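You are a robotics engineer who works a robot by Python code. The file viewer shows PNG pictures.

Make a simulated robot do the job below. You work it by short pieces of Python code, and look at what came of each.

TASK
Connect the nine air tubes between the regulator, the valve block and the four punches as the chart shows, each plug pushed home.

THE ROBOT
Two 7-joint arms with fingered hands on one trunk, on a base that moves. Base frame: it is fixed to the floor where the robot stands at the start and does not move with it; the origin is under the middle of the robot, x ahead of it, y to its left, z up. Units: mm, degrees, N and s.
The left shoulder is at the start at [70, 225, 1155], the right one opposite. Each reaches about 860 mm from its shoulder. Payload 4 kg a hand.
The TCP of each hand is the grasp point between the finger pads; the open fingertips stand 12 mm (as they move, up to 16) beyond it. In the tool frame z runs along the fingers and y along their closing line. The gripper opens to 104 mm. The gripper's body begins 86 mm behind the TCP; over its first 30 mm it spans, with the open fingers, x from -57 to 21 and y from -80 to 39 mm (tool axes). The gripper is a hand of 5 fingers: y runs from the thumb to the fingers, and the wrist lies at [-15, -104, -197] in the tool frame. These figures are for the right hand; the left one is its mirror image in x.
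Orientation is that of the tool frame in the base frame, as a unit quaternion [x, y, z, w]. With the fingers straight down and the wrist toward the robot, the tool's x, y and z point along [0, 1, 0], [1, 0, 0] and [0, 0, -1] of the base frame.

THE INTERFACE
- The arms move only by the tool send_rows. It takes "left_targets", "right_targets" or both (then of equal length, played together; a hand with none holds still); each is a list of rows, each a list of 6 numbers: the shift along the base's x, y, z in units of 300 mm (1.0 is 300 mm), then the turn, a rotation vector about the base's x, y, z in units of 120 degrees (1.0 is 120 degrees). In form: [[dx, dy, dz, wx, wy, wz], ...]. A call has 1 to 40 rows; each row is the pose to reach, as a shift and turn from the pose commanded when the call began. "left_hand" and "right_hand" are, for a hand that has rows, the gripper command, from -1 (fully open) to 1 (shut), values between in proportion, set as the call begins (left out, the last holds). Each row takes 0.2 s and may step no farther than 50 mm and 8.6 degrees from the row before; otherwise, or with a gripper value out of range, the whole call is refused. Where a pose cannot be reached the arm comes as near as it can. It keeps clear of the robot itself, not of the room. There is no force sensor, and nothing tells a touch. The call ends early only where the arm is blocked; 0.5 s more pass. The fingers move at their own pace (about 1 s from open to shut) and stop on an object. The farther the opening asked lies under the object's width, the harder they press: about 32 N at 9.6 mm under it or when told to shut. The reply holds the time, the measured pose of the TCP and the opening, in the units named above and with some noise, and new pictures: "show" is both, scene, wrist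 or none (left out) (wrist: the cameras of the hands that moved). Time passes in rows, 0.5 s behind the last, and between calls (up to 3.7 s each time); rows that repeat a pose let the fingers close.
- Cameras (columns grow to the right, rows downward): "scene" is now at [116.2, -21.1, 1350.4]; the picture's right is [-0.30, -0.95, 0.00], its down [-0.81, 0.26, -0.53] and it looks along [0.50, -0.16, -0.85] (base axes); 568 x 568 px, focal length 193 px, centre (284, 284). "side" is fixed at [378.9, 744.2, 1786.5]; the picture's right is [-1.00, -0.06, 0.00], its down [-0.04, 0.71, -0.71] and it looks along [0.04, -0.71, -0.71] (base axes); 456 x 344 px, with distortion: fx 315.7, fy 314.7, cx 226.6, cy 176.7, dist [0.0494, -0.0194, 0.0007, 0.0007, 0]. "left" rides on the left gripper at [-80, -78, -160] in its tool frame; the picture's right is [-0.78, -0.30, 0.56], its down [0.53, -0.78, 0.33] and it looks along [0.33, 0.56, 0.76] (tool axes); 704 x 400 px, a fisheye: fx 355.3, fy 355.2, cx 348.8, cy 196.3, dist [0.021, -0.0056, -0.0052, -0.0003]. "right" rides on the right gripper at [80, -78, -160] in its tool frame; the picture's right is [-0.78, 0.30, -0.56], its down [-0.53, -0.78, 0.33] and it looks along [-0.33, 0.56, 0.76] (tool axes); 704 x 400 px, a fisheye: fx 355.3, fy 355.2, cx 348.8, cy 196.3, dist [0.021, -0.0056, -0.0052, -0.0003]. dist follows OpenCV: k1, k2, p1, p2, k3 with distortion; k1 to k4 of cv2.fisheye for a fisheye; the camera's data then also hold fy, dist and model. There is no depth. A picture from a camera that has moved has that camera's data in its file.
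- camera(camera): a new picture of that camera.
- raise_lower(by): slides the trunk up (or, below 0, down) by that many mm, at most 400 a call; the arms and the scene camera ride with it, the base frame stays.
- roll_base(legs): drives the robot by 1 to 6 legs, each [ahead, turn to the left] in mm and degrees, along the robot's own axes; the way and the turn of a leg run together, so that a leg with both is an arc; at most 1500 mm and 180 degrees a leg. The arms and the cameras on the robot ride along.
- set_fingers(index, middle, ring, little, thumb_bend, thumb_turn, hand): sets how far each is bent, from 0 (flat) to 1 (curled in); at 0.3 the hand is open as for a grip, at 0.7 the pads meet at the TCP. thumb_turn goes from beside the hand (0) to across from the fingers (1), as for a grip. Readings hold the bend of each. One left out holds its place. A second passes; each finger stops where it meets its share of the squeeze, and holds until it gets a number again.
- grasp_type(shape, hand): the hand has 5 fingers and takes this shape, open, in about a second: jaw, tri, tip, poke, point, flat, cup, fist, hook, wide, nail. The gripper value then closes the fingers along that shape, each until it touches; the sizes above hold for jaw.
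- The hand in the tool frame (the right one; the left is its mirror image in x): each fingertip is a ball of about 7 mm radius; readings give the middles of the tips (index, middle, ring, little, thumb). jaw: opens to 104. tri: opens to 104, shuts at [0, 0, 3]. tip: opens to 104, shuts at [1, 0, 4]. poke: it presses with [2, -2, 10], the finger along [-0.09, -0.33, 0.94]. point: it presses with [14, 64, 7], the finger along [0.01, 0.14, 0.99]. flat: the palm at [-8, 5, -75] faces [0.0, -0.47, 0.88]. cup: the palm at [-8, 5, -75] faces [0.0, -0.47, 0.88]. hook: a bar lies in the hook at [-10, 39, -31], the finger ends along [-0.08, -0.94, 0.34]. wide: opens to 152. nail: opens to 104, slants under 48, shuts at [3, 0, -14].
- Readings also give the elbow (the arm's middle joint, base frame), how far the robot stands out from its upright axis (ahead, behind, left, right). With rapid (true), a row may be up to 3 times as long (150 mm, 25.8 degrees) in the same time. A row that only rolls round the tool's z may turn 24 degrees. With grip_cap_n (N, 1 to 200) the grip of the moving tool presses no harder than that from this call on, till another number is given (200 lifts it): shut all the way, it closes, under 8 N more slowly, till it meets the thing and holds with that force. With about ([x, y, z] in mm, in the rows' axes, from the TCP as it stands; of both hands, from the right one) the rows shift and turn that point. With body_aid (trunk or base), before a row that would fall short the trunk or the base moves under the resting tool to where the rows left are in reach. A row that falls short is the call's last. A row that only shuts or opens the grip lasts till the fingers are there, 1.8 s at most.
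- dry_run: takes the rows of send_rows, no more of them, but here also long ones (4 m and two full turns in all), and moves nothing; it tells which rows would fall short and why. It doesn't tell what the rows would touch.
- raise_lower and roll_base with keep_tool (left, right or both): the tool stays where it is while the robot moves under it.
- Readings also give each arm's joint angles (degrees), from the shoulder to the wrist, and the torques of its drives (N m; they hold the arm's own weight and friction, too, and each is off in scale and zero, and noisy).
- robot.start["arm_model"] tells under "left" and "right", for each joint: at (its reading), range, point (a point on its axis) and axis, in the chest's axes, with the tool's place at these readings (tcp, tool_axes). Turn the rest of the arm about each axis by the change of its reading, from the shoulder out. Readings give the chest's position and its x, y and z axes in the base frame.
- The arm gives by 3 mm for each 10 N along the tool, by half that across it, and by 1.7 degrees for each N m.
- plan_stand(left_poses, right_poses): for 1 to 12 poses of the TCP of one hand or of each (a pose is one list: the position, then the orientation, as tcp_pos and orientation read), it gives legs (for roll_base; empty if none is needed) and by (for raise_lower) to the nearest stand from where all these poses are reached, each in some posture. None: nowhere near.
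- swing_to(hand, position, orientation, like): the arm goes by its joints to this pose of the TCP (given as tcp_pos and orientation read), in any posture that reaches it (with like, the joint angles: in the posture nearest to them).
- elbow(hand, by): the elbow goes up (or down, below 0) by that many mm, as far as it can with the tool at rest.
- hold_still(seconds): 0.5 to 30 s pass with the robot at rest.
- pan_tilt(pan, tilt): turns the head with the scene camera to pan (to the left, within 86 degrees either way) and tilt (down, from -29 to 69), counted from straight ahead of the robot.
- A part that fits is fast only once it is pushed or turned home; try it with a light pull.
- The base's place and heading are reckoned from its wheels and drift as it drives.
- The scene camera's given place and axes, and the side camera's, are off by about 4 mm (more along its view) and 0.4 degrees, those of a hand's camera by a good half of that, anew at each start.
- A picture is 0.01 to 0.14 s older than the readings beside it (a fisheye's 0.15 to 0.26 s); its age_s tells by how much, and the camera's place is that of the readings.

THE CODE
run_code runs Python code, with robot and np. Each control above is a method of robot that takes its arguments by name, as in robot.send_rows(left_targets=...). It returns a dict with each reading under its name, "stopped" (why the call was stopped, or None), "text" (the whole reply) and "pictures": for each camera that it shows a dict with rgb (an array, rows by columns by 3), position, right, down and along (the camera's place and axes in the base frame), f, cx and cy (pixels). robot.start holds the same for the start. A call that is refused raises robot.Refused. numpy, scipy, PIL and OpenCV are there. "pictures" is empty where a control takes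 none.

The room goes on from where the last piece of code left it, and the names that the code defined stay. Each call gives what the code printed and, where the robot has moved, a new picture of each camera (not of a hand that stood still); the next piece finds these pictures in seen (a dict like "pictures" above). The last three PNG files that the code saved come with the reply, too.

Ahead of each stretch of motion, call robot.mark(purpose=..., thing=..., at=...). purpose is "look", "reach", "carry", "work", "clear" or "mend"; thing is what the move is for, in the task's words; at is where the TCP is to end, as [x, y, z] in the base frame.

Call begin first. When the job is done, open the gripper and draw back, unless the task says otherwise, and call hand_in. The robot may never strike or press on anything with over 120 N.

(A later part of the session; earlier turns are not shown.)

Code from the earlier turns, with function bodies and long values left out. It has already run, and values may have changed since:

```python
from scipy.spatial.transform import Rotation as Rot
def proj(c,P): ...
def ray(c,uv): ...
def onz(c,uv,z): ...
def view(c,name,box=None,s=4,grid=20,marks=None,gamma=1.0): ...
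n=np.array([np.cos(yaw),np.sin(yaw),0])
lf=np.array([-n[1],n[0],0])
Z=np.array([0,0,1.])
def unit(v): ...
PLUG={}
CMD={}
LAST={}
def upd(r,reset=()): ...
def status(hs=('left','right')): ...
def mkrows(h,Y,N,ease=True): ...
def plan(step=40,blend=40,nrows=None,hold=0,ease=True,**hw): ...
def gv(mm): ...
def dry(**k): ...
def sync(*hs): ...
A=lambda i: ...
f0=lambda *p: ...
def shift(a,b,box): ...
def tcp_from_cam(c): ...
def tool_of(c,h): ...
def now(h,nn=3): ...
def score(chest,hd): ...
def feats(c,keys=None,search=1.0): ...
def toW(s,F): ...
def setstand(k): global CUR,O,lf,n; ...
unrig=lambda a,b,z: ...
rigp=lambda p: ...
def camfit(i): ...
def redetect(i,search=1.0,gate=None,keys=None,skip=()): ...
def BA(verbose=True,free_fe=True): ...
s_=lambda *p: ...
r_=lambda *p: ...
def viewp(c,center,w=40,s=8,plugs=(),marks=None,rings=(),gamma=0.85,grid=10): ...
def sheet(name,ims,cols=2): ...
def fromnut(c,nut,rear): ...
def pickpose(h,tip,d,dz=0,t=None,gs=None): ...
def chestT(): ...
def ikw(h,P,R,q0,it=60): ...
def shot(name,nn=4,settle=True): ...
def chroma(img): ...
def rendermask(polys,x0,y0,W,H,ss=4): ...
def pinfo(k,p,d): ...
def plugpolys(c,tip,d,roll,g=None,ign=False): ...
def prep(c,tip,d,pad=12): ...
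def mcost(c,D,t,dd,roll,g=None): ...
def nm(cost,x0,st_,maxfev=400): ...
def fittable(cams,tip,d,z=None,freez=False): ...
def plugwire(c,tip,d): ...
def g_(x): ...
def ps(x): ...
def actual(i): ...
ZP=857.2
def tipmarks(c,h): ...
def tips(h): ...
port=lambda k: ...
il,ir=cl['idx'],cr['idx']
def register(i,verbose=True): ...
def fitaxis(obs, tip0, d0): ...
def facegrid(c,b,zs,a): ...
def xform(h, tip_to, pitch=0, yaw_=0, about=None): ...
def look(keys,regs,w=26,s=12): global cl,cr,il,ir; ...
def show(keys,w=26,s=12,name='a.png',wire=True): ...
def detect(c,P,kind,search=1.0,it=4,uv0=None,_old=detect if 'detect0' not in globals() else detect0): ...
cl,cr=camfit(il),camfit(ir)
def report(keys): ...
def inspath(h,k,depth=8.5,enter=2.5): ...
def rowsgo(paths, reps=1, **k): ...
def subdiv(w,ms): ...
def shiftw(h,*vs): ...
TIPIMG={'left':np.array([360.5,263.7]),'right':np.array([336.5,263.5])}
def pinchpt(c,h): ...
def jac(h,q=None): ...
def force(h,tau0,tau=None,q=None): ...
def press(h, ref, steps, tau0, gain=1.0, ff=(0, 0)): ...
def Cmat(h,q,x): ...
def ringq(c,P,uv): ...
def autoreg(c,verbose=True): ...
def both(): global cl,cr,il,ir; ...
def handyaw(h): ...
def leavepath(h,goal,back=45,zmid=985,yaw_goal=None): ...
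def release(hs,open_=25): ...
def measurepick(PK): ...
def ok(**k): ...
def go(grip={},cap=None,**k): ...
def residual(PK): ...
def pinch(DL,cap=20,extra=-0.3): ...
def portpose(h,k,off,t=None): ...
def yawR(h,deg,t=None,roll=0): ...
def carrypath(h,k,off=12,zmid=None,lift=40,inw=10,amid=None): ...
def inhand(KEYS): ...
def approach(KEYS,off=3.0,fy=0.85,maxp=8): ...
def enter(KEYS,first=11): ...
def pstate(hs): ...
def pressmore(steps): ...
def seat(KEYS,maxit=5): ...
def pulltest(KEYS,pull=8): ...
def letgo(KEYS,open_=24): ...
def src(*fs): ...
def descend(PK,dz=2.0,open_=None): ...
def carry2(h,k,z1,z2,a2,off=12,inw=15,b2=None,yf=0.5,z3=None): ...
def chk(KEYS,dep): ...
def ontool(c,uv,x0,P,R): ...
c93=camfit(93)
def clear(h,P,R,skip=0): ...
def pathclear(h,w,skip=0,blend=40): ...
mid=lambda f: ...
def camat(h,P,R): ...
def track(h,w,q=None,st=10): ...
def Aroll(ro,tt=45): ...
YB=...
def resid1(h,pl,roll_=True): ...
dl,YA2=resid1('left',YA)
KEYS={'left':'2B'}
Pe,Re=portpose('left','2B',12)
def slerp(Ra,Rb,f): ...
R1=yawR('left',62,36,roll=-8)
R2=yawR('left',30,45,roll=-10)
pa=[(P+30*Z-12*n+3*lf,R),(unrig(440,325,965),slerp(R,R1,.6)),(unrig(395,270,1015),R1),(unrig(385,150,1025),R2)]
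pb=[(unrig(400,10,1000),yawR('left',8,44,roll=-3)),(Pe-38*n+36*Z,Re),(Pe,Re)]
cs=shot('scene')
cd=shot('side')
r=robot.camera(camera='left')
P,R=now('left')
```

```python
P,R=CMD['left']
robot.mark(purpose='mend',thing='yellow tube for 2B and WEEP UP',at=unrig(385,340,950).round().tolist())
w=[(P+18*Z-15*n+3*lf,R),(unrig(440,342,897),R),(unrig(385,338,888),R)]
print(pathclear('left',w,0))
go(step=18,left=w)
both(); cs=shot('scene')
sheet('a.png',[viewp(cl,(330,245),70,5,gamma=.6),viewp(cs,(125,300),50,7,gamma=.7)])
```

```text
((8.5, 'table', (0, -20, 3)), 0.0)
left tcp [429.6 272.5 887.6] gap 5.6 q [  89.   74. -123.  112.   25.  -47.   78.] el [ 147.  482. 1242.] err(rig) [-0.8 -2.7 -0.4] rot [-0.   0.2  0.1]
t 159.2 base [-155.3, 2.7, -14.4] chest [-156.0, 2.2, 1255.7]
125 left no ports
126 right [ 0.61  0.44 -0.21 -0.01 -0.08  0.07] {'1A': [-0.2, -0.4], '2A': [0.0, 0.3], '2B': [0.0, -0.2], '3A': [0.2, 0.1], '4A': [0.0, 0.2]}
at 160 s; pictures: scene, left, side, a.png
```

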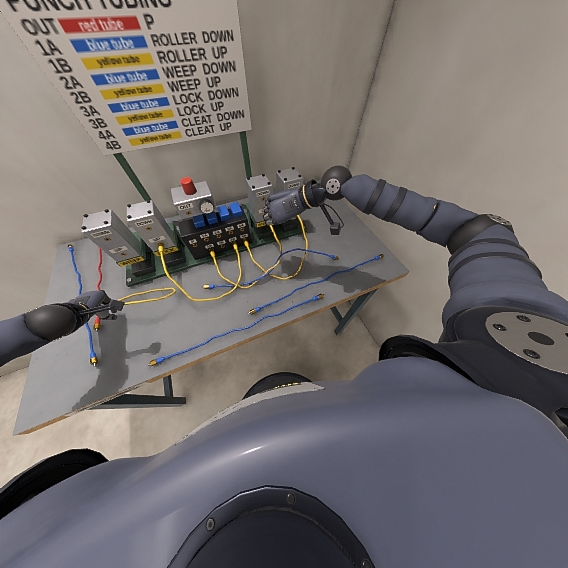

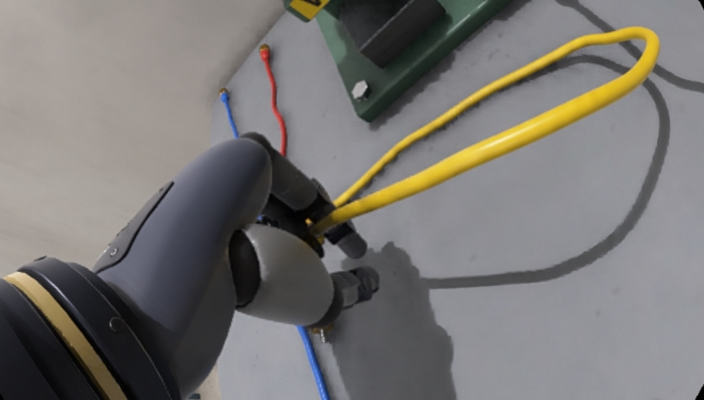

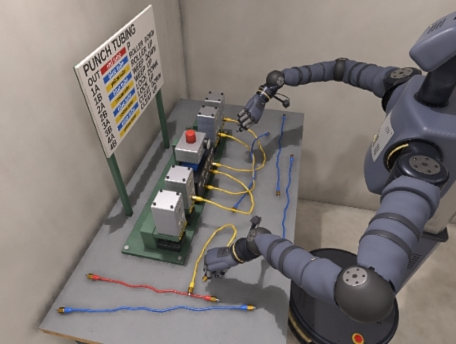

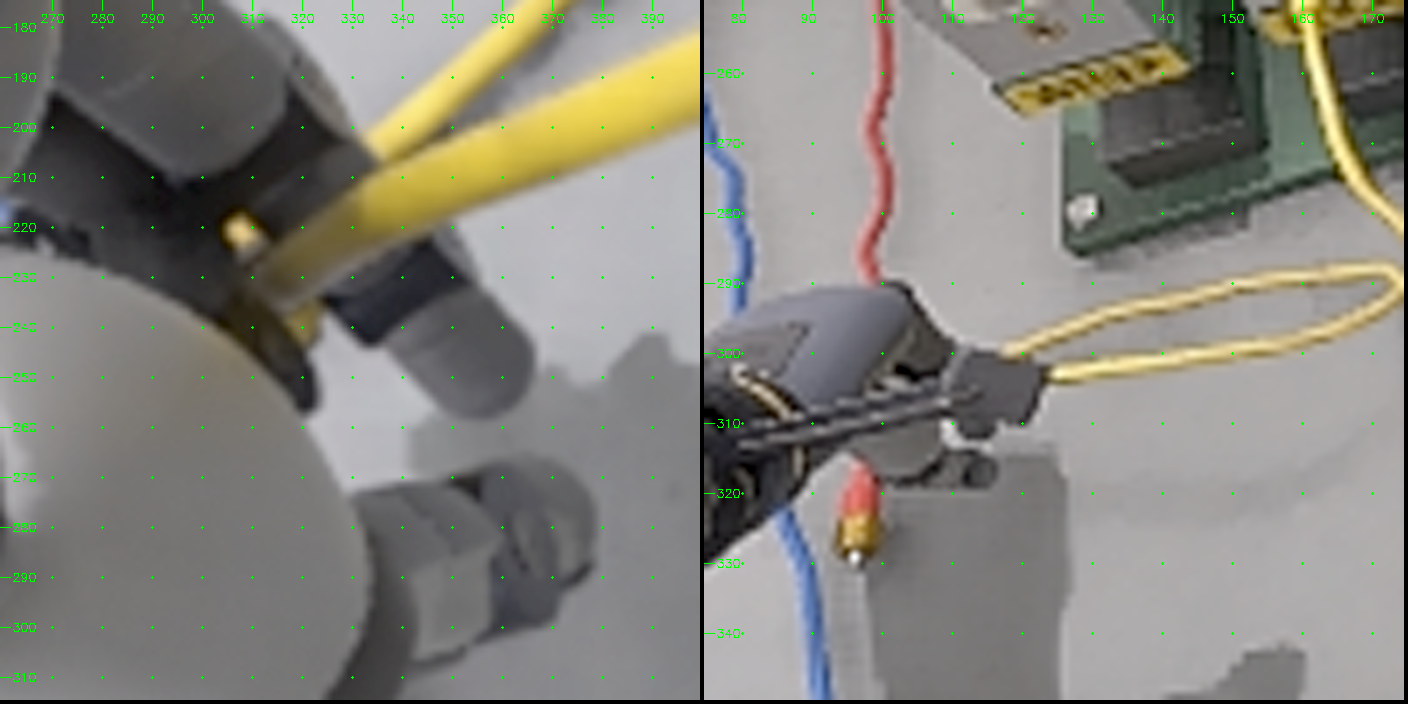

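```python
P,R=CMD['left']
rowsgo({'left':[(P,R),(P+2*Z,R),(P+8*Z+3*n,R),(P+20*Z+8*n,R),(P+34*Z+13*n,R)]},left_hand=gv(60))
both(); cs=shot('scene')
sheet('a.png',[viewp(cl,(380,245),100,4,gamma=.7),viewp(cs,(125,300),50,8,gamma=.7)])
```

```text
left tcp [441.9 269.7 923. ] gap 62.8 q [  93.   76. -121.  112.   32.  -49.   70.] el [ 143.  480. 1252.] err(rig) [-1.2 -3.6  1. ] rot [-0.   0.2  0.1]
t 161.7 base [-155.3, 2.7, -14.4] chest [-156.1, 2.1, 1255.7]
128 left no ports
129 right [ 0.6   0.32 -0.1   0.02 -0.1   0.08] {'1A': [-0.1, -0.2], '2A': [0.1, 0.0], '2B': [-0.1, 0.0], '3A': [0.1, 0.1], '4A': [0.1, 0.0]}
at 162 s; pictures: scene, left, side, a.png
```

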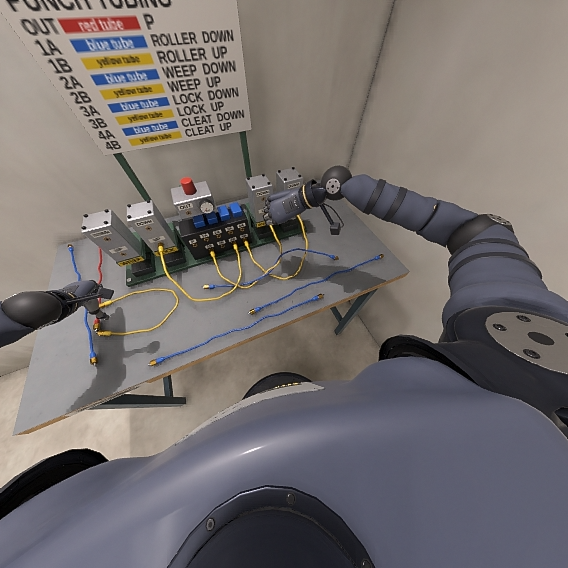

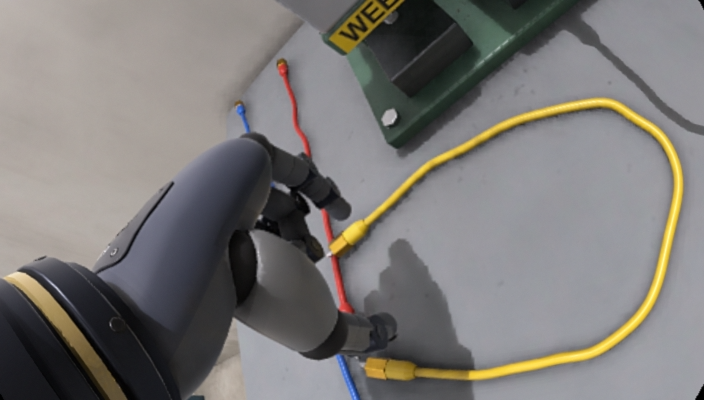

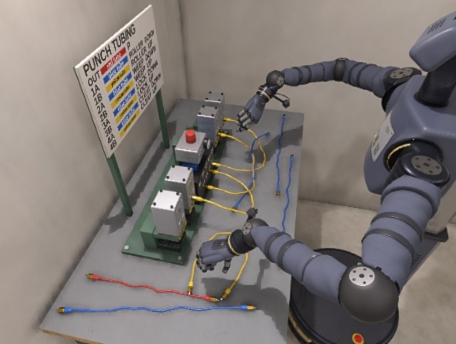

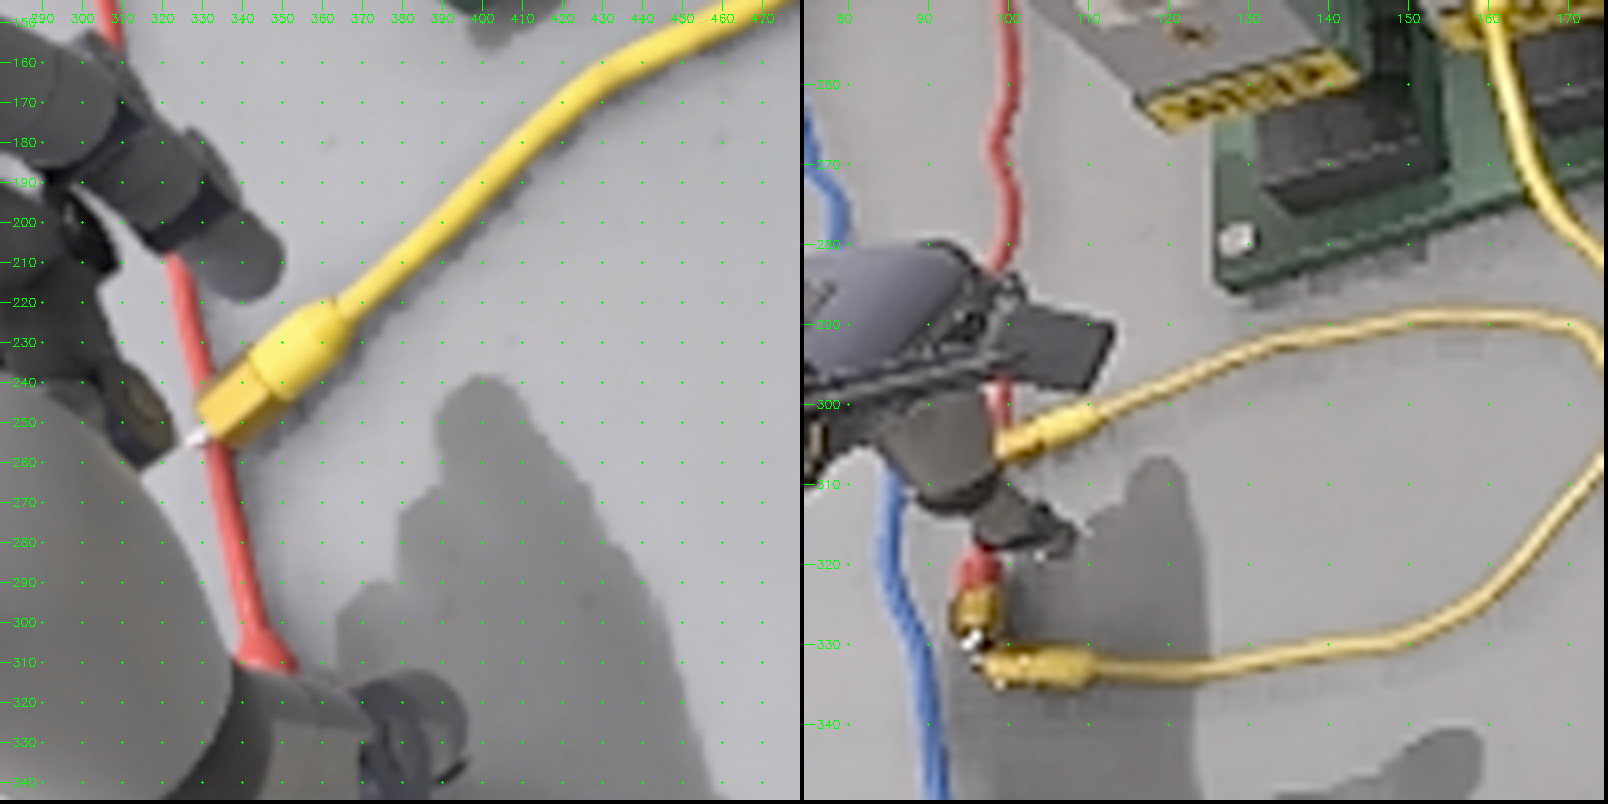

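```python
pB=fittable([cl],*fromnut(cl,(339,245),(363,224)),858.5); pinfo('B',*pB[:2]); print(pB[2:])
pA=fittable([cl],*fromnut(cl,(377,368),(414,371)),ZP); pinfo('A',*pA[:2]); print(pA[2:])
YB2=fitaxis([(cl,45,(363,224),.7),(cl,24.7,(347,238.3),.7),(cl,0,(327,254.5),.7),(camfit(115),45,(428,362),1),(camfit(115),0,(375,383),1),(c93,45,(353.7,184),.8),(c93,24.7,(352.3,192.5),1)],*YB); pinfo('B2',*YB2)
sheet('a.png',[viewp(cl,pB[0]-22*pB[1],32,8,[pB[:2]]),viewp(cl,pB[0]-22*pB[1],32,8,[YB2]),viewp(cl,pA[0]-22*pA[1],32,8,[pA[:2]])],3)
```

```text
B [456.5 410.1 858.5] yaw 94.2 pitch 0.0
(49.41203308105469, 22.24147398784468)
A [356.4 405.7 857.2] yaw 66.8 pitch 0.0
(18.752843856811523, 33.608042965420125)
res [ 2.1  1.7  0.   0.1  0.5 -1.9 -3.1 -0.6  0.4  2.  -1.2 -0.9 -0.6 -0.6]
B2 [456.8 409.2 860.6] yaw 90.8 pitch 0.2
at 162 s; pictures: a.png
```

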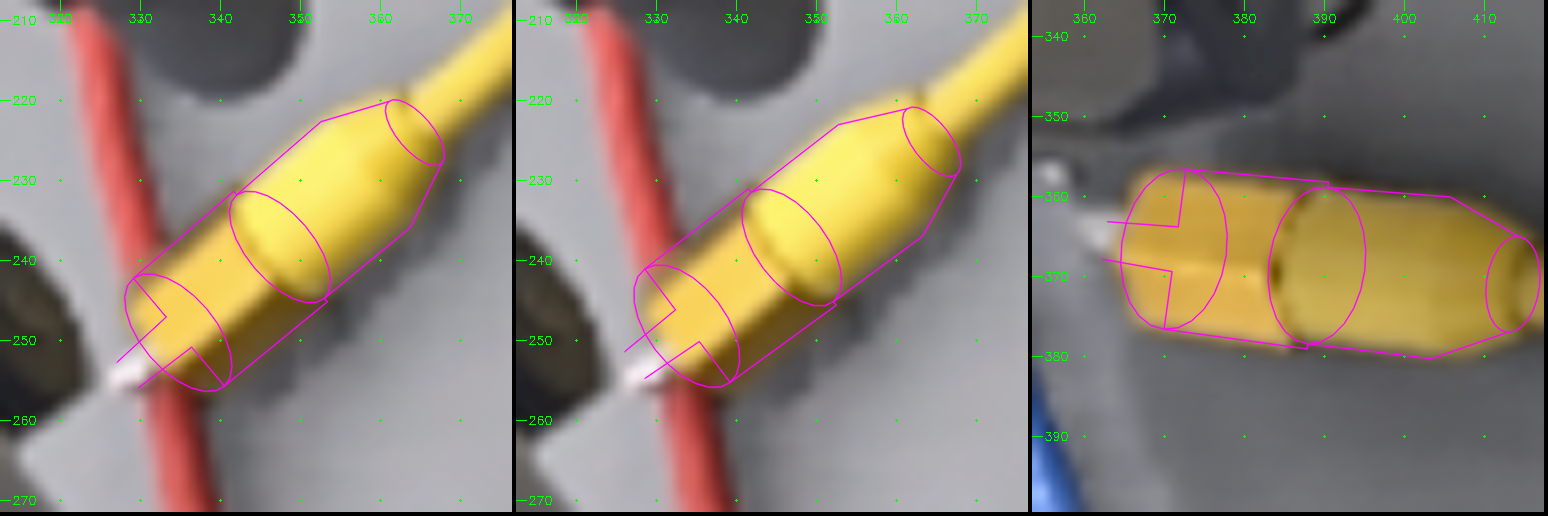

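```python
dB=unit(np.cos(np.radians(93.5))*n+np.sin(np.radians(93.5))*lf+0.035*Z); PLUG['yB']=(unrig(456.5,409.8,860.2),dB); PLUG['yA']=pA[:2]
CMD['left']=actual(il); P,R=CMD['left']; Pg,Rg=pickpose('left',*PLUG['yB'],dz=1.0)
w=[(Pg+50*Z-8*lf,slerp(R,Rg,.8)),(Pg+24*Z,Rg),(Pg,Rg)]
print(pathclear('left',w,2),ok(step=22,left=w))
robot.mark(purpose='reach',thing='yellow tube for 2B and WEEP UP',at=Pg.round().tolist())
go(step=22,left=w,grip={'left':gv(28)})
dl,YB3=resid1('left',PLUG['yB'])
```

```text
((14.2, 'table', (3, 32, -12)), 0.97) (True, 'every row is in reach')
left tcp [508.6 304.6 865.1] gap 26.9 q [  79.   46. -121.   86.   22.  -79.   64.] el [ 252.  359. 1196.] err(rig) [-2.2  1.4  2.9] rot [ 0.   0.  -0.2]
t 164.9 base [-155.3, 2.7, -14.4] chest [-157.2, 2.2, 1252.4]
131 left [ 1.17 -0.38  1.52  0.01 -0.14 -0.06] {'WU': [0.1, -0.0]}
132 right [ 0.25  0.4   0.22  0.08 -0.05  0.07] {'1A': [-0.2, -0.4], '2A': [-0.0, 0.5], '2B': [0.3, 0.0], '3A': [-0.0, 0.0], '4A': [0.1, -0.0]}
left plug moved [-1.1 -2.7  0.2] to go: along -2.2 y -1.0 up -5.0
at 165 s; pictures: scene, left, side, a.png
```

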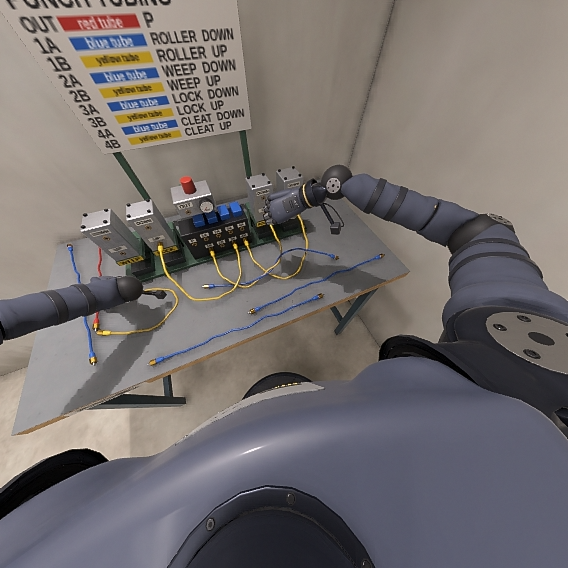

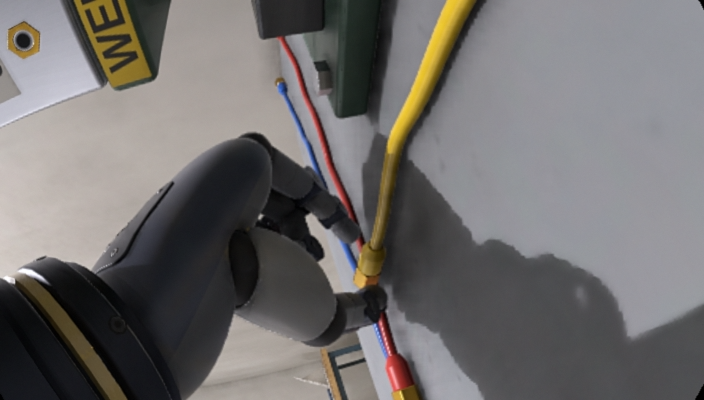

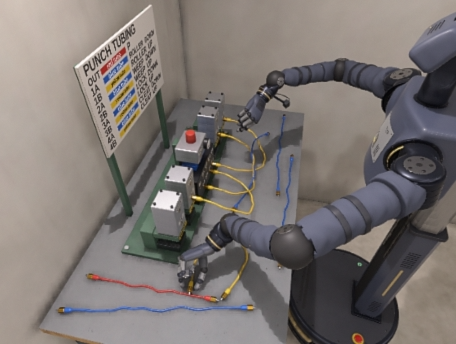

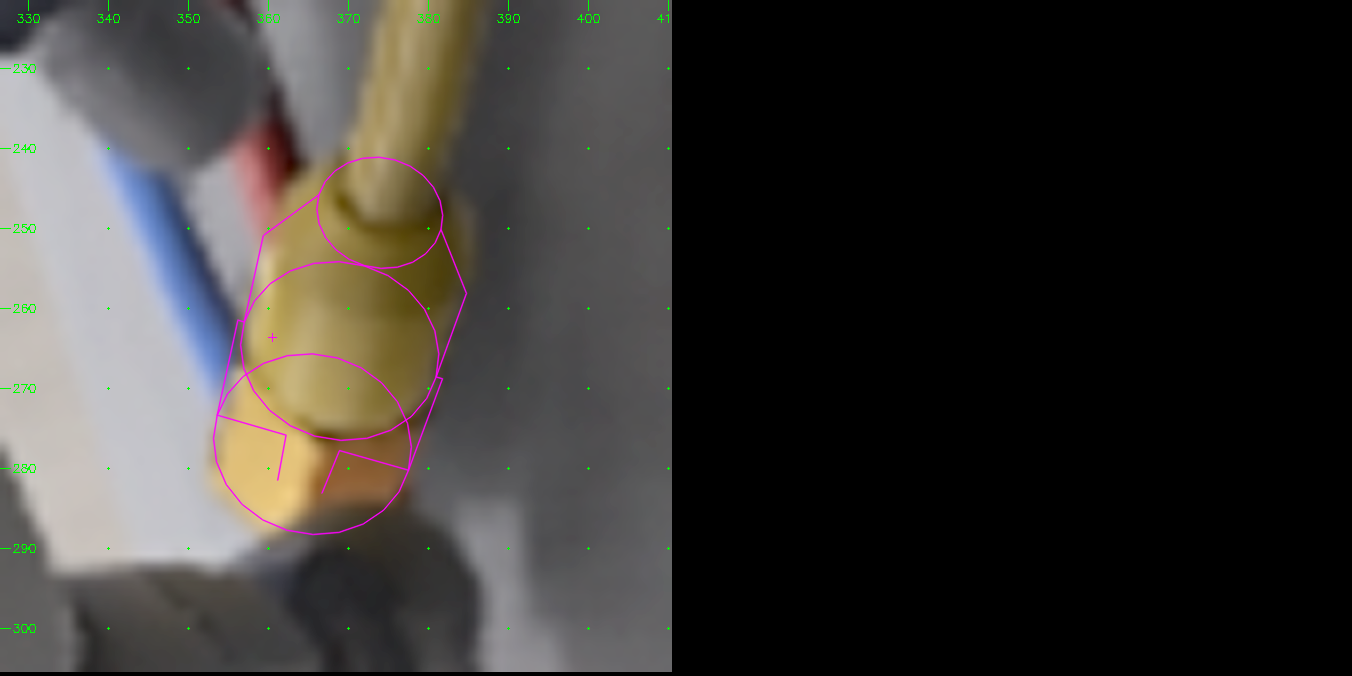

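```python
def settle(DL,k=1.0):
    rowsgo({h:[(CMD[h][0]+k*DL[h],CMD[h][1])] for h in DL})
def close(hs,cap=20):
    rowsgo({h:[CMD[h]]*3 for h in hs},grip_cap_n=cap,**{h+'_hand':gv(5) for h in hs})
    C={h:shot(h) for h in hs}
    for h in hs: T_=tips(h); print(h,LAST[h+'_fingertips'][::4],((T_[0]-T_[4])@CMD[h][1]).round(1))
    sheet('a.png',[viewp(C[h],TIPIMG[h],36,8,marks=[TIPIMG[h]],gamma=.7) for h in hs])
settle({'left':dl+0.3*YB3[1]})
dl,YB3=resid1('left',YB3)
```

```text
left tcp [509.7 301.5 860.8] gap 26.9 q [  78.   45. -121.   85.   22.  -78.   65.] el [ 248.  360. 1194.] err(rig) [0.3 0.3 3.7] rot [-0.  -0.1 -0.1]
t 165.5 base [-155.3, 2.7, -14.4] chest [-157.2, 1.8, 1252.4]
133 left [ 0.91 -0.91  0.62 -0.02 -0.1  -0.1 ] {'WU': [0.0, -0.0]}
134 right [ 0.72  0.03  0.32  0.05 -0.11  0.12] {'P': [-0.2, -0.1], '1A': [0.1, 0.2], '2A': [-0.2, -0.2], '2B': [0.1, 0.2], '3A': [0.1, -0.1], '4A': [0.1, -0.0]}
left plug moved [-1.  -0.1  0.3] to go: along -0.9 y -0.5 up -1.2
at 166 s; pictures: scene, left, side, a.png
```

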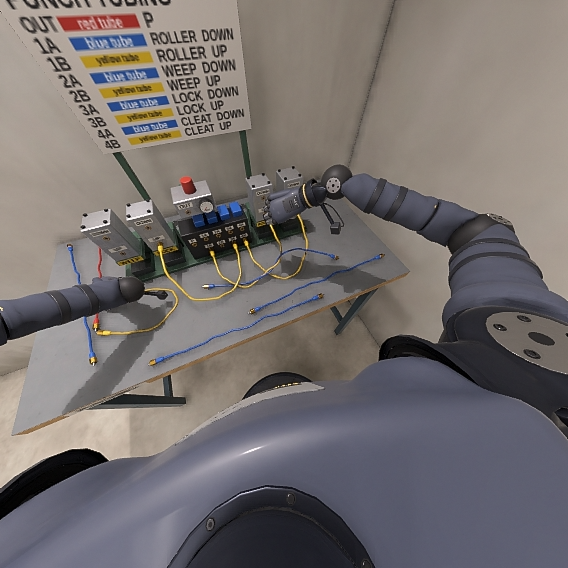

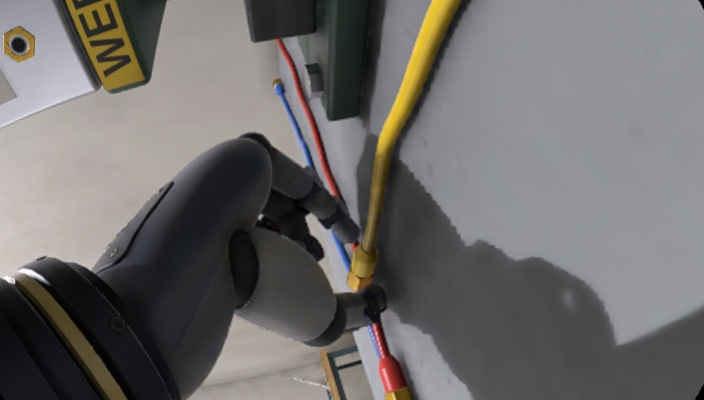

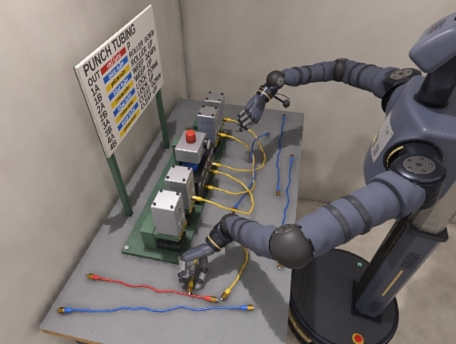

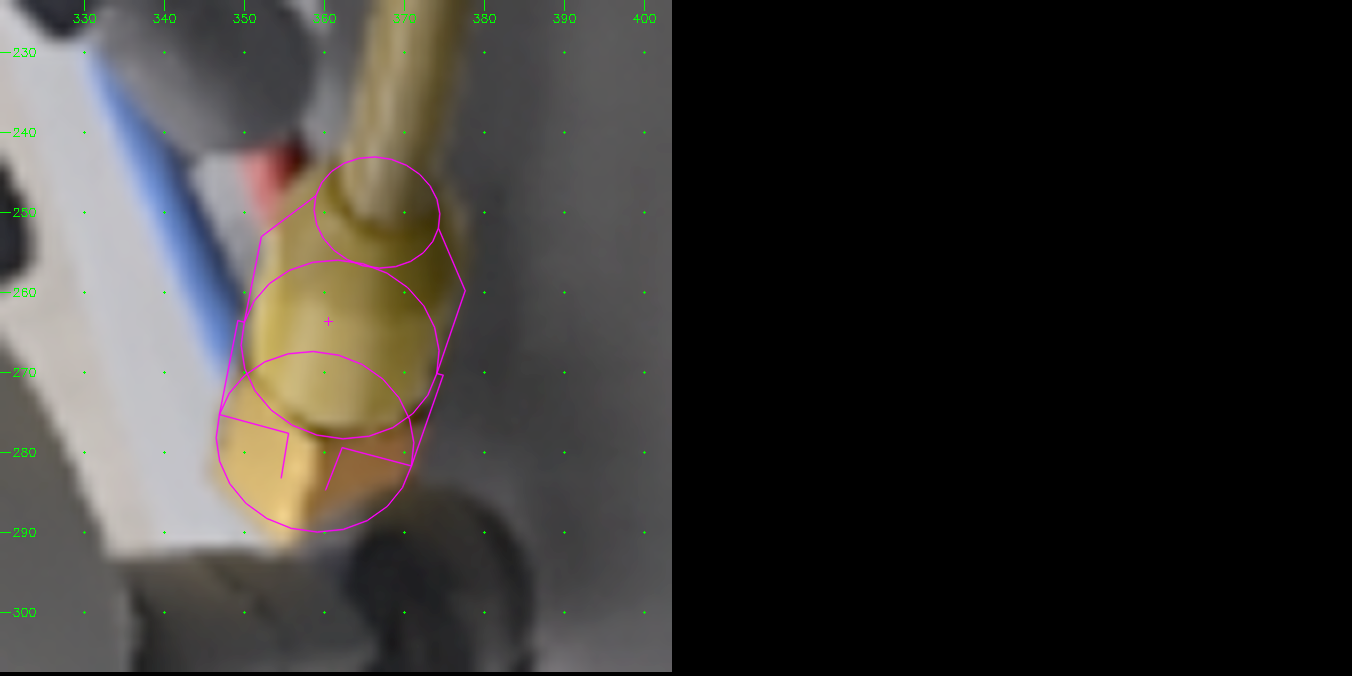

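```python
CMD['left']=(CMD['left'][0]-0.5*Z,CMD['left'][1]); close(['left'])
P,R=CMD['left']; Pe,Re=portpose('left','2B',12)
pa=[(P+45*Z-10*lf-8*n,R),(unrig(415,290,975),yawR('left',62,46,roll=-8)),(unrig(390,150,1015),yawR('left',30,45,roll=-10))]
pb=[(unrig(400,10,1000),yawR('left',8,44,roll=-3)),(Pe-38*n+36*Z,Re),(Pe,Re)]
print(pathclear('left',pa+pb,2),ok(step=30,left=pa+pb))
```

```text
left tcp [508.8 300.9 863.2] gap 14.5 q [  78.   46. -121.   85.   22.  -79.   65.] el [ 248.  360. 1194.] err(rig) [-0.4 -0.5  6.6] rot [ 0.1 -0.3 -0.1]
t 167.0 base [-155.3, 2.7, -14.4] chest [-157.6, 1.9, 1252.5]
left [[-3.6, 11.2, 3.0], [0.8, -10.2, 0.7]] [-4.6 21.2  2.3]
((2.6, 'table', (3, 32, -12)), 0.0) (True, 'every row is in reach')
at 167 s; pictures: scene, left, side, a.png
```

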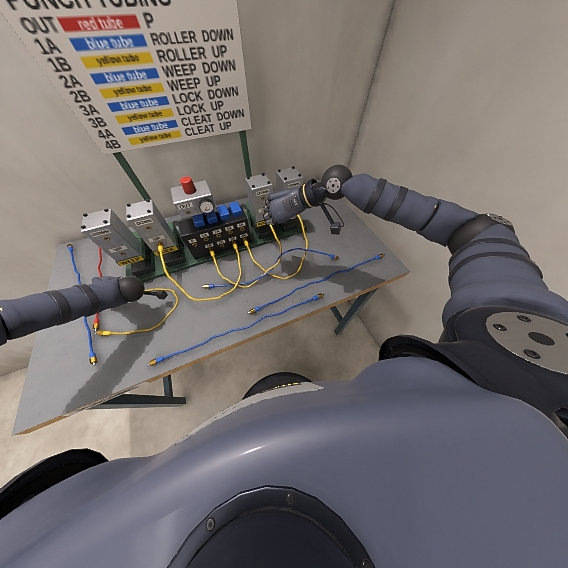

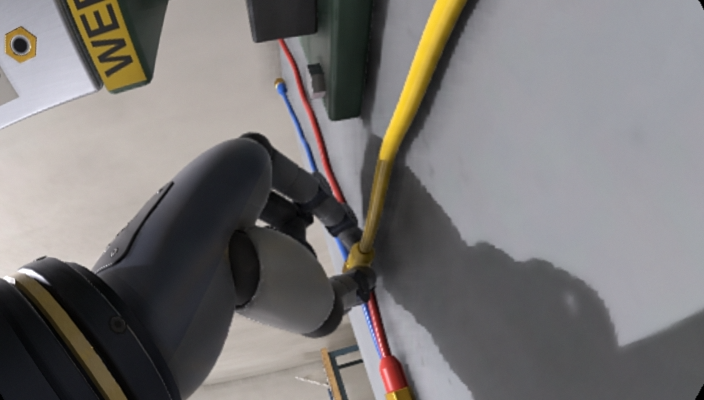

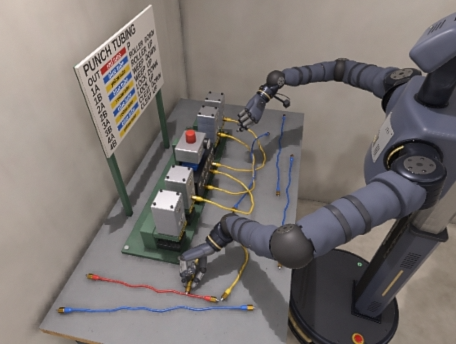

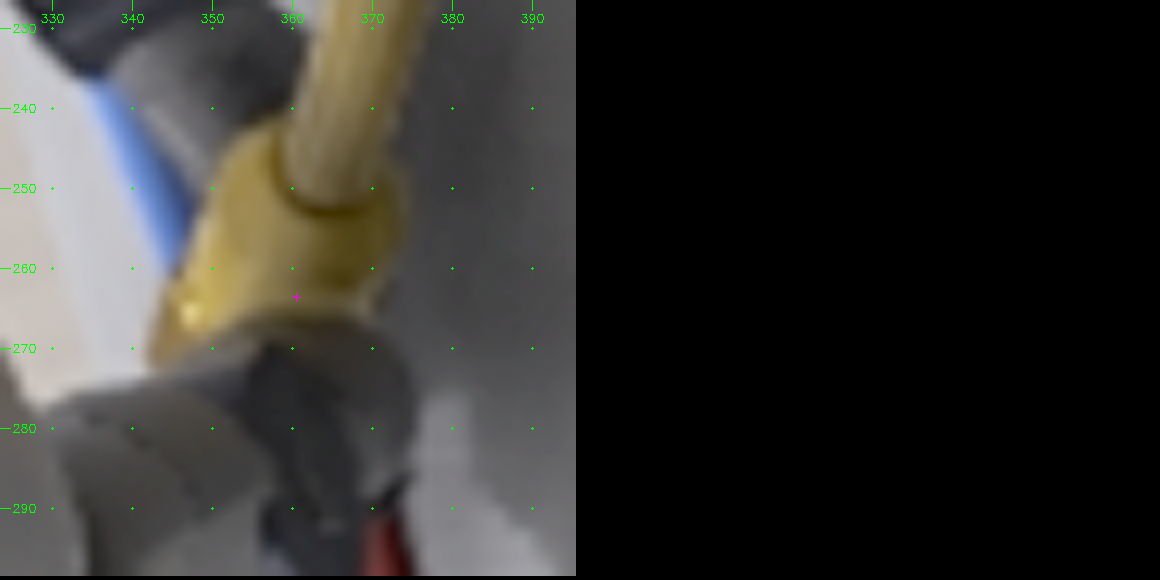

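```python
print(LAST['left_fingertips'],LAST['left_finger_gap']); print({k:v for k,v in LAST.items() if 'left' in k and 'finger' in k or 'bend' in k})
print(LAST['text'][:1500])
P,R=now('left'); print(((tips('left')-P)@R).round(1), [rigp(t).round(1) for t in tips('left')])
c=shot('left'); sheet('a.png',[viewp(c,(330,245),70,5,gamma=.55),viewp(camfit(133),(330,245),70,5,gamma=.55)])
```

```text
[[-3.6, 11.2, 3.0], [8.6, -3.8, -57.4], [25.5, -6.4, -64.1], [36.1, -7.2, -69.0], [0.8, -10.2, 0.7]] 14.5
{'left_finger_gap': 14.5, 'left_bend': [0.68, 1.0, 1.0, 1.0, 0.65, 1.0], 'left_fingertips': [[-3.6, 11.2, 3.0], [8.6, -3.8, -57.4], [25.5, -6.4, -64.1], [36.1, -7.2, -69.0], [0.8, -10.2, 0.7]], 'right_bend': [0.6, 0.93, 0.95, 0.96, 0.61, 1.0]}
clock: 167.0
left_tcp_pos: [508.8, 300.9, 863.2]
left_orientation: [0.664, 0.605, 0.327, -0.294]
left_finger_gap: 14.5
left_shape: tip
left_bend: [0.68, 1.0, 1.0, 1.0, 0.65, 1.0]
left_fingertips: [[-3.6, 11.2, 3.0], [8.6, -3.8, -57.4], [25.5, -6.4, -64.1], [36.1, -7.2, -69.0], [0.8, -10.2, 0.7]]
left_joint angles: [78.5, 45.5, -121.2, 85.4, 22.1, -78.7, 64.6]
left_joint torques: [12.56, 0.1, 6.0, 1.61, -0.07, 0.26, 0.32]
left_elbow: [247.8, 360.1, 1194.0]
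right_tcp_pos: [382.1, -288.2, 1037.7]
right_orientation: [0.008, 0.924, -0.007, 0.381]
right_finger_gap: 24.0
right_shape: tip
right_bend: [0.6, 0.93, 0.95, 0.96, 0.61, 1.0]
right_fingertips: [[0.8, 18.7, 3.6], [-9.5, -3.7, -47.5], [-24.5, -6.7, -56.5], [-36.2, -7.9, -62.1], [-0.8, -19.6, 2.9]]
right_joint angles: [63.8, 53.9, -66.9, 102.5, 94.2, -41.9, -82.0]
right_joint torques: [13.76, 3.34, 8.11, 1.69, 0.19, 0.97, -0.04]
right_elbow: [-24.0, -530.4, 1166.7]
left joints allow a turn about the tool's z of: [120.0, -90.0]
trunk travel left (down, up): [-749.0, 191.0]
robot x, y, heading: [-155.3, 2.7, -14.4]
stands out: [622.0, 270.0, 527.0, 557.0]
chest position: [-157.6, 1.9, 1252.5]
chest axes: [[0.9682, -0.2503, 0.0007], [0.2503, 0.9682, 0.0002], [-0.0007, 0.0, 1.0]]
head pan, tilt: [-17.7, 58.3]
[[ -6.6  10.8   2.2]
 [  5.8  -3.3 -58.6]
 [ 22.1  -6.7 -65.3]
 [ 34.3  -5.9 -70.8]
 [ -2.  -10.4  -0.1]] [array([469.3, 376.5, 855. ]), array([457.5, 335.1, 902. ]), array([453.8, 339.6, 919. ]), array([454.3, 342.7, 932. ]), array([448.1, 376.2, 860. ])]
at 167 s; pictures: scene, side, a.png
```

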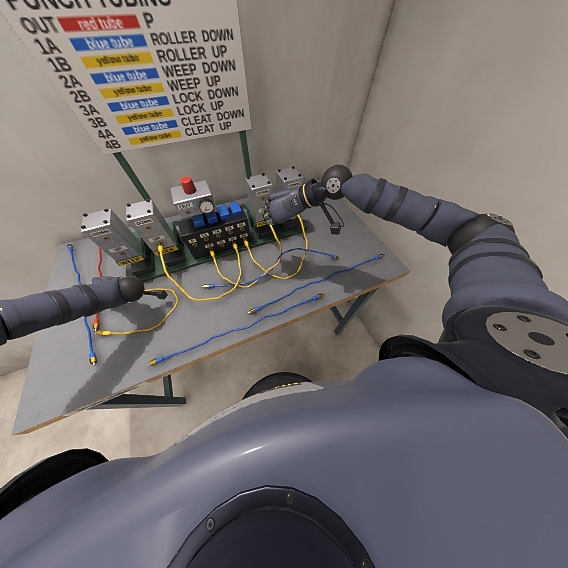

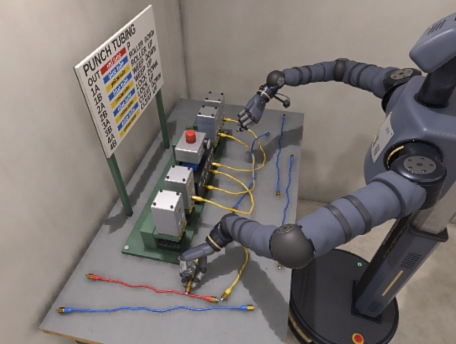

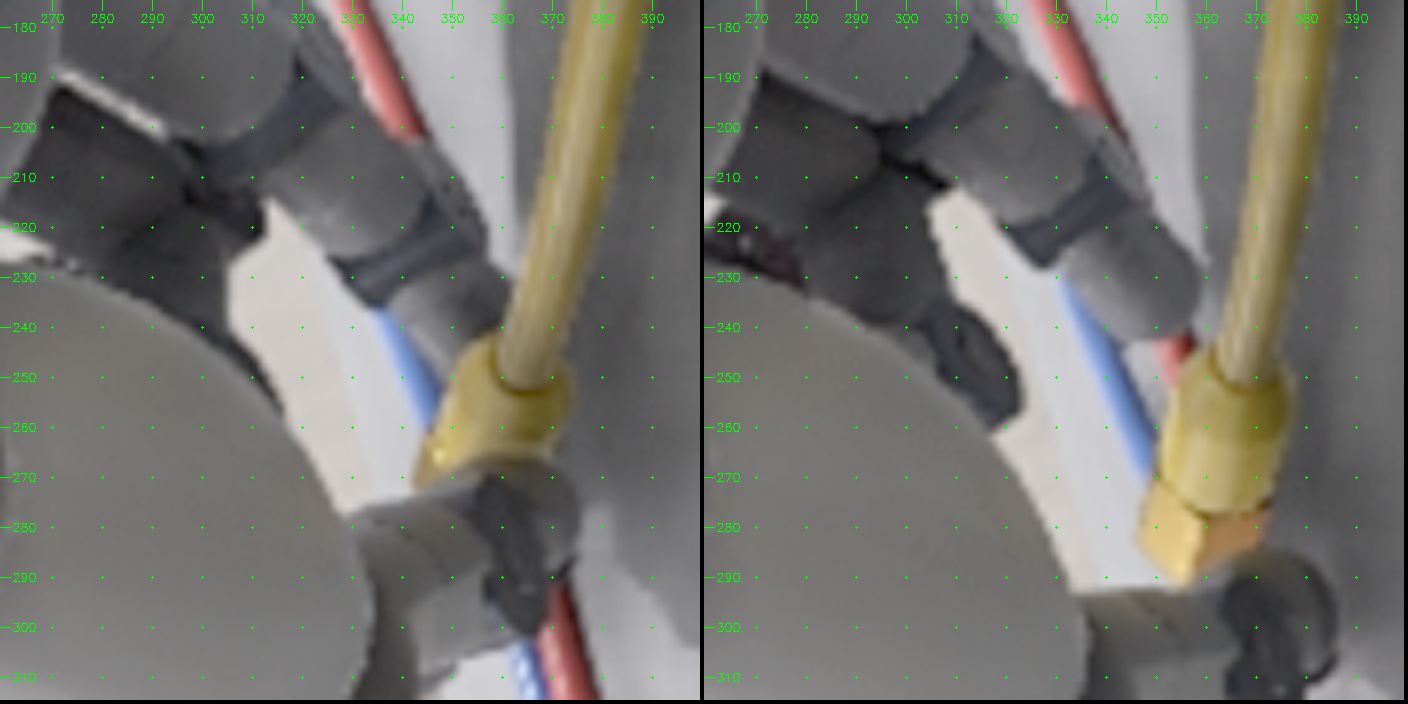

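```python
P,R=CMD['left']
rowsgo({'left':[(P,R),(P+2*Z,R),(P+6*Z,R),(P+10*Z,R)]},grip_cap_n=10,left_hand=gv(5))
print(LAST['left_fingertips'],LAST['left_bend'])
c=shot('left'); P,R=now('left'); print(((tips('left')-P)@R).round(1)); sheet('a.png',[viewp(c,(345,255),45,8,gamma=.55,marks=[TIPIMG['left']])])
```

```text
left tcp [508.9 301.4 869.3] gap 15.1 q [  79.   46. -121.   87.   22.  -79.   64.] el [ 252.  360. 1195.] err(rig) [-0.4  0.   2.7] rot [-0.1 -0.1 -0.2]
t 168.5 base [-155.3, 2.7, -14.4] chest [-155.7, 0.8, 1253.5]
[[-0.5, 11.0, 3.0], [7.7, -2.8, -58.4], [25.0, -5.3, -64.7], [36.8, -5.7, -70.4], [-3.0, -11.5, 2.2]] [0.68, 1.0, 1.0, 1.0, 0.66, 1.0]
[[ -1.   11.4   0.7]
 [  7.7  -1.3 -61.3]
 [ 24.6  -4.8 -67.3]
 [ 37.3  -5.2 -72.2]
 [ -2.5 -11.6   0.3]]
at 168 s; pictures: scene, left, side, a.png
```

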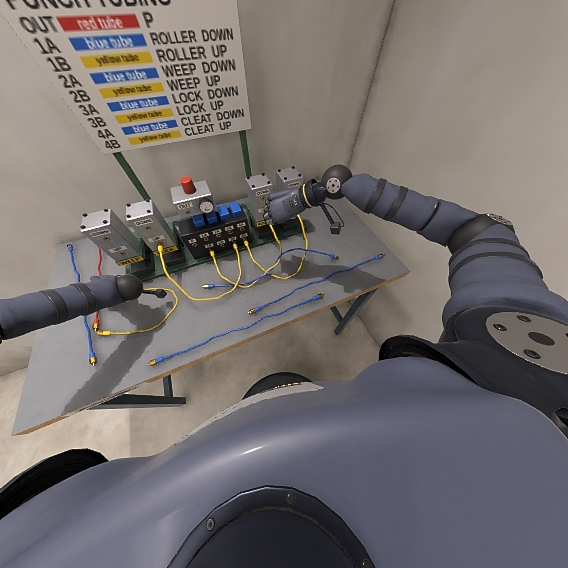

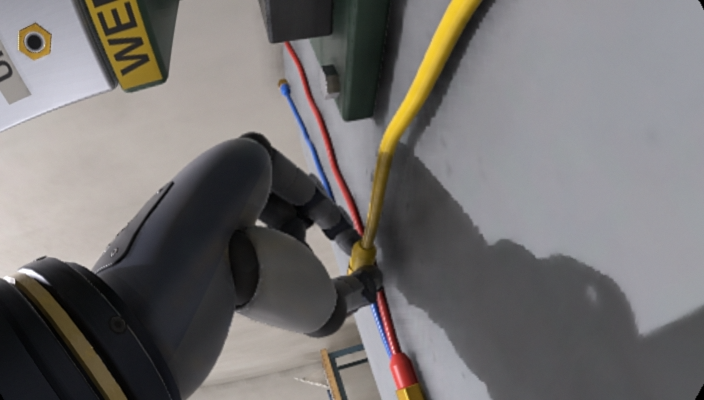

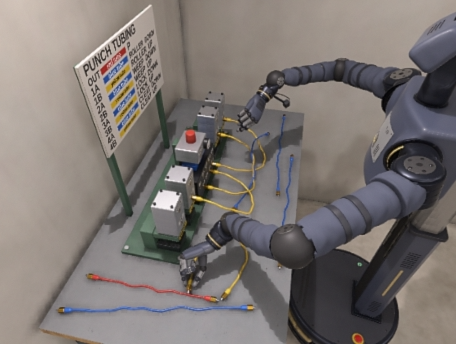

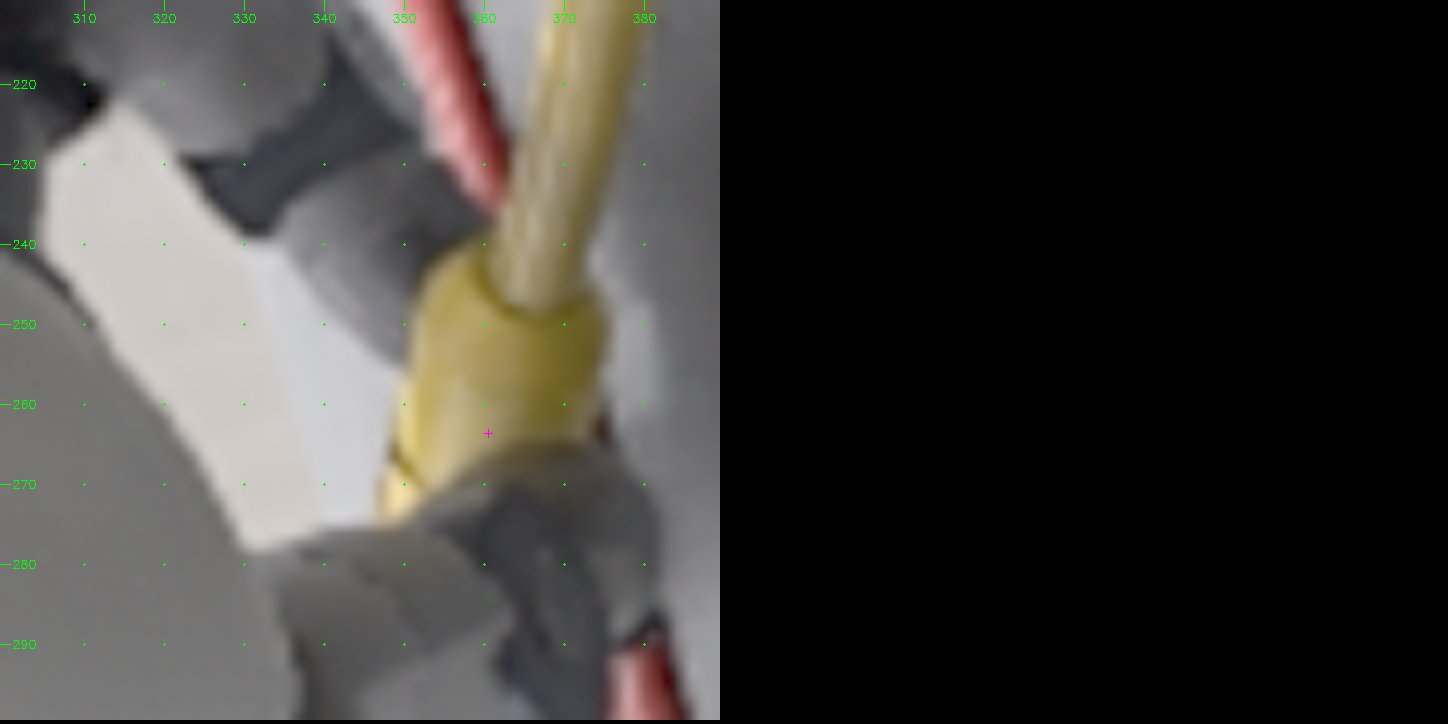

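```python
P,R=CMD['left']
pa=[(P+40*Z-10*lf-8*n,R),(unrig(415,290,975),yawR('left',62,46,roll=-8)),(unrig(390,150,1015),yawR('left',30,45,roll=-10))]
robot.mark(purpose='carry',thing='yellow tube to 2B',at=Pe.round().tolist())
go(step=28,left=pa+pb,cap=12)
print(LAST['left_fingertips'],LAST['left_bend'])
inhand(KEYS)
```

```text
left tcp [ 458.  -120.6  901. ] gap 15.2 q [  87.   26. -123.   91.    9.  -20.   34.] el [ 292.  254. 1232.] err(rig) [-0.5 -2.4  3.5] rot [-0.1  0.2 -0.2]
t 174.3 base [-155.3, 2.7, -14.4] chest [-155.3, 1.1, 1255.3]
[[-0.5, 11.0, 3.0], [7.7, -2.8, -58.4], [25.0, -5.3, -64.7], [36.8, -5.7, -70.4], [0.9, -12.7, 1.9]] [0.68, 1.0, 1.0, 1.0, 0.65, 1.0]
138 left [-0.33 -0.34 -0.01 -0.07 -0.01 -0.18] {'RD': [-0.0, 0.0], 'CD': [0.1, -0.1], '1A': [-0.0, -0.0]}
139 right [ 0.45  0.08  0.27  0.06 -0.12 -0.  ] {'2A': [0.0, 0.3], '2B': [0.0, 0.0], '3A': [-0.2, -0.2], '4A': [0.2, -0.0]}
left 2B tip-port [-11.5  -1.1   1.4] yaw -0.0 pitch 1.0 pinch-axis [-29.5  -1.1   1.1]
at 174 s; pictures: scene, left, side, a.png
```

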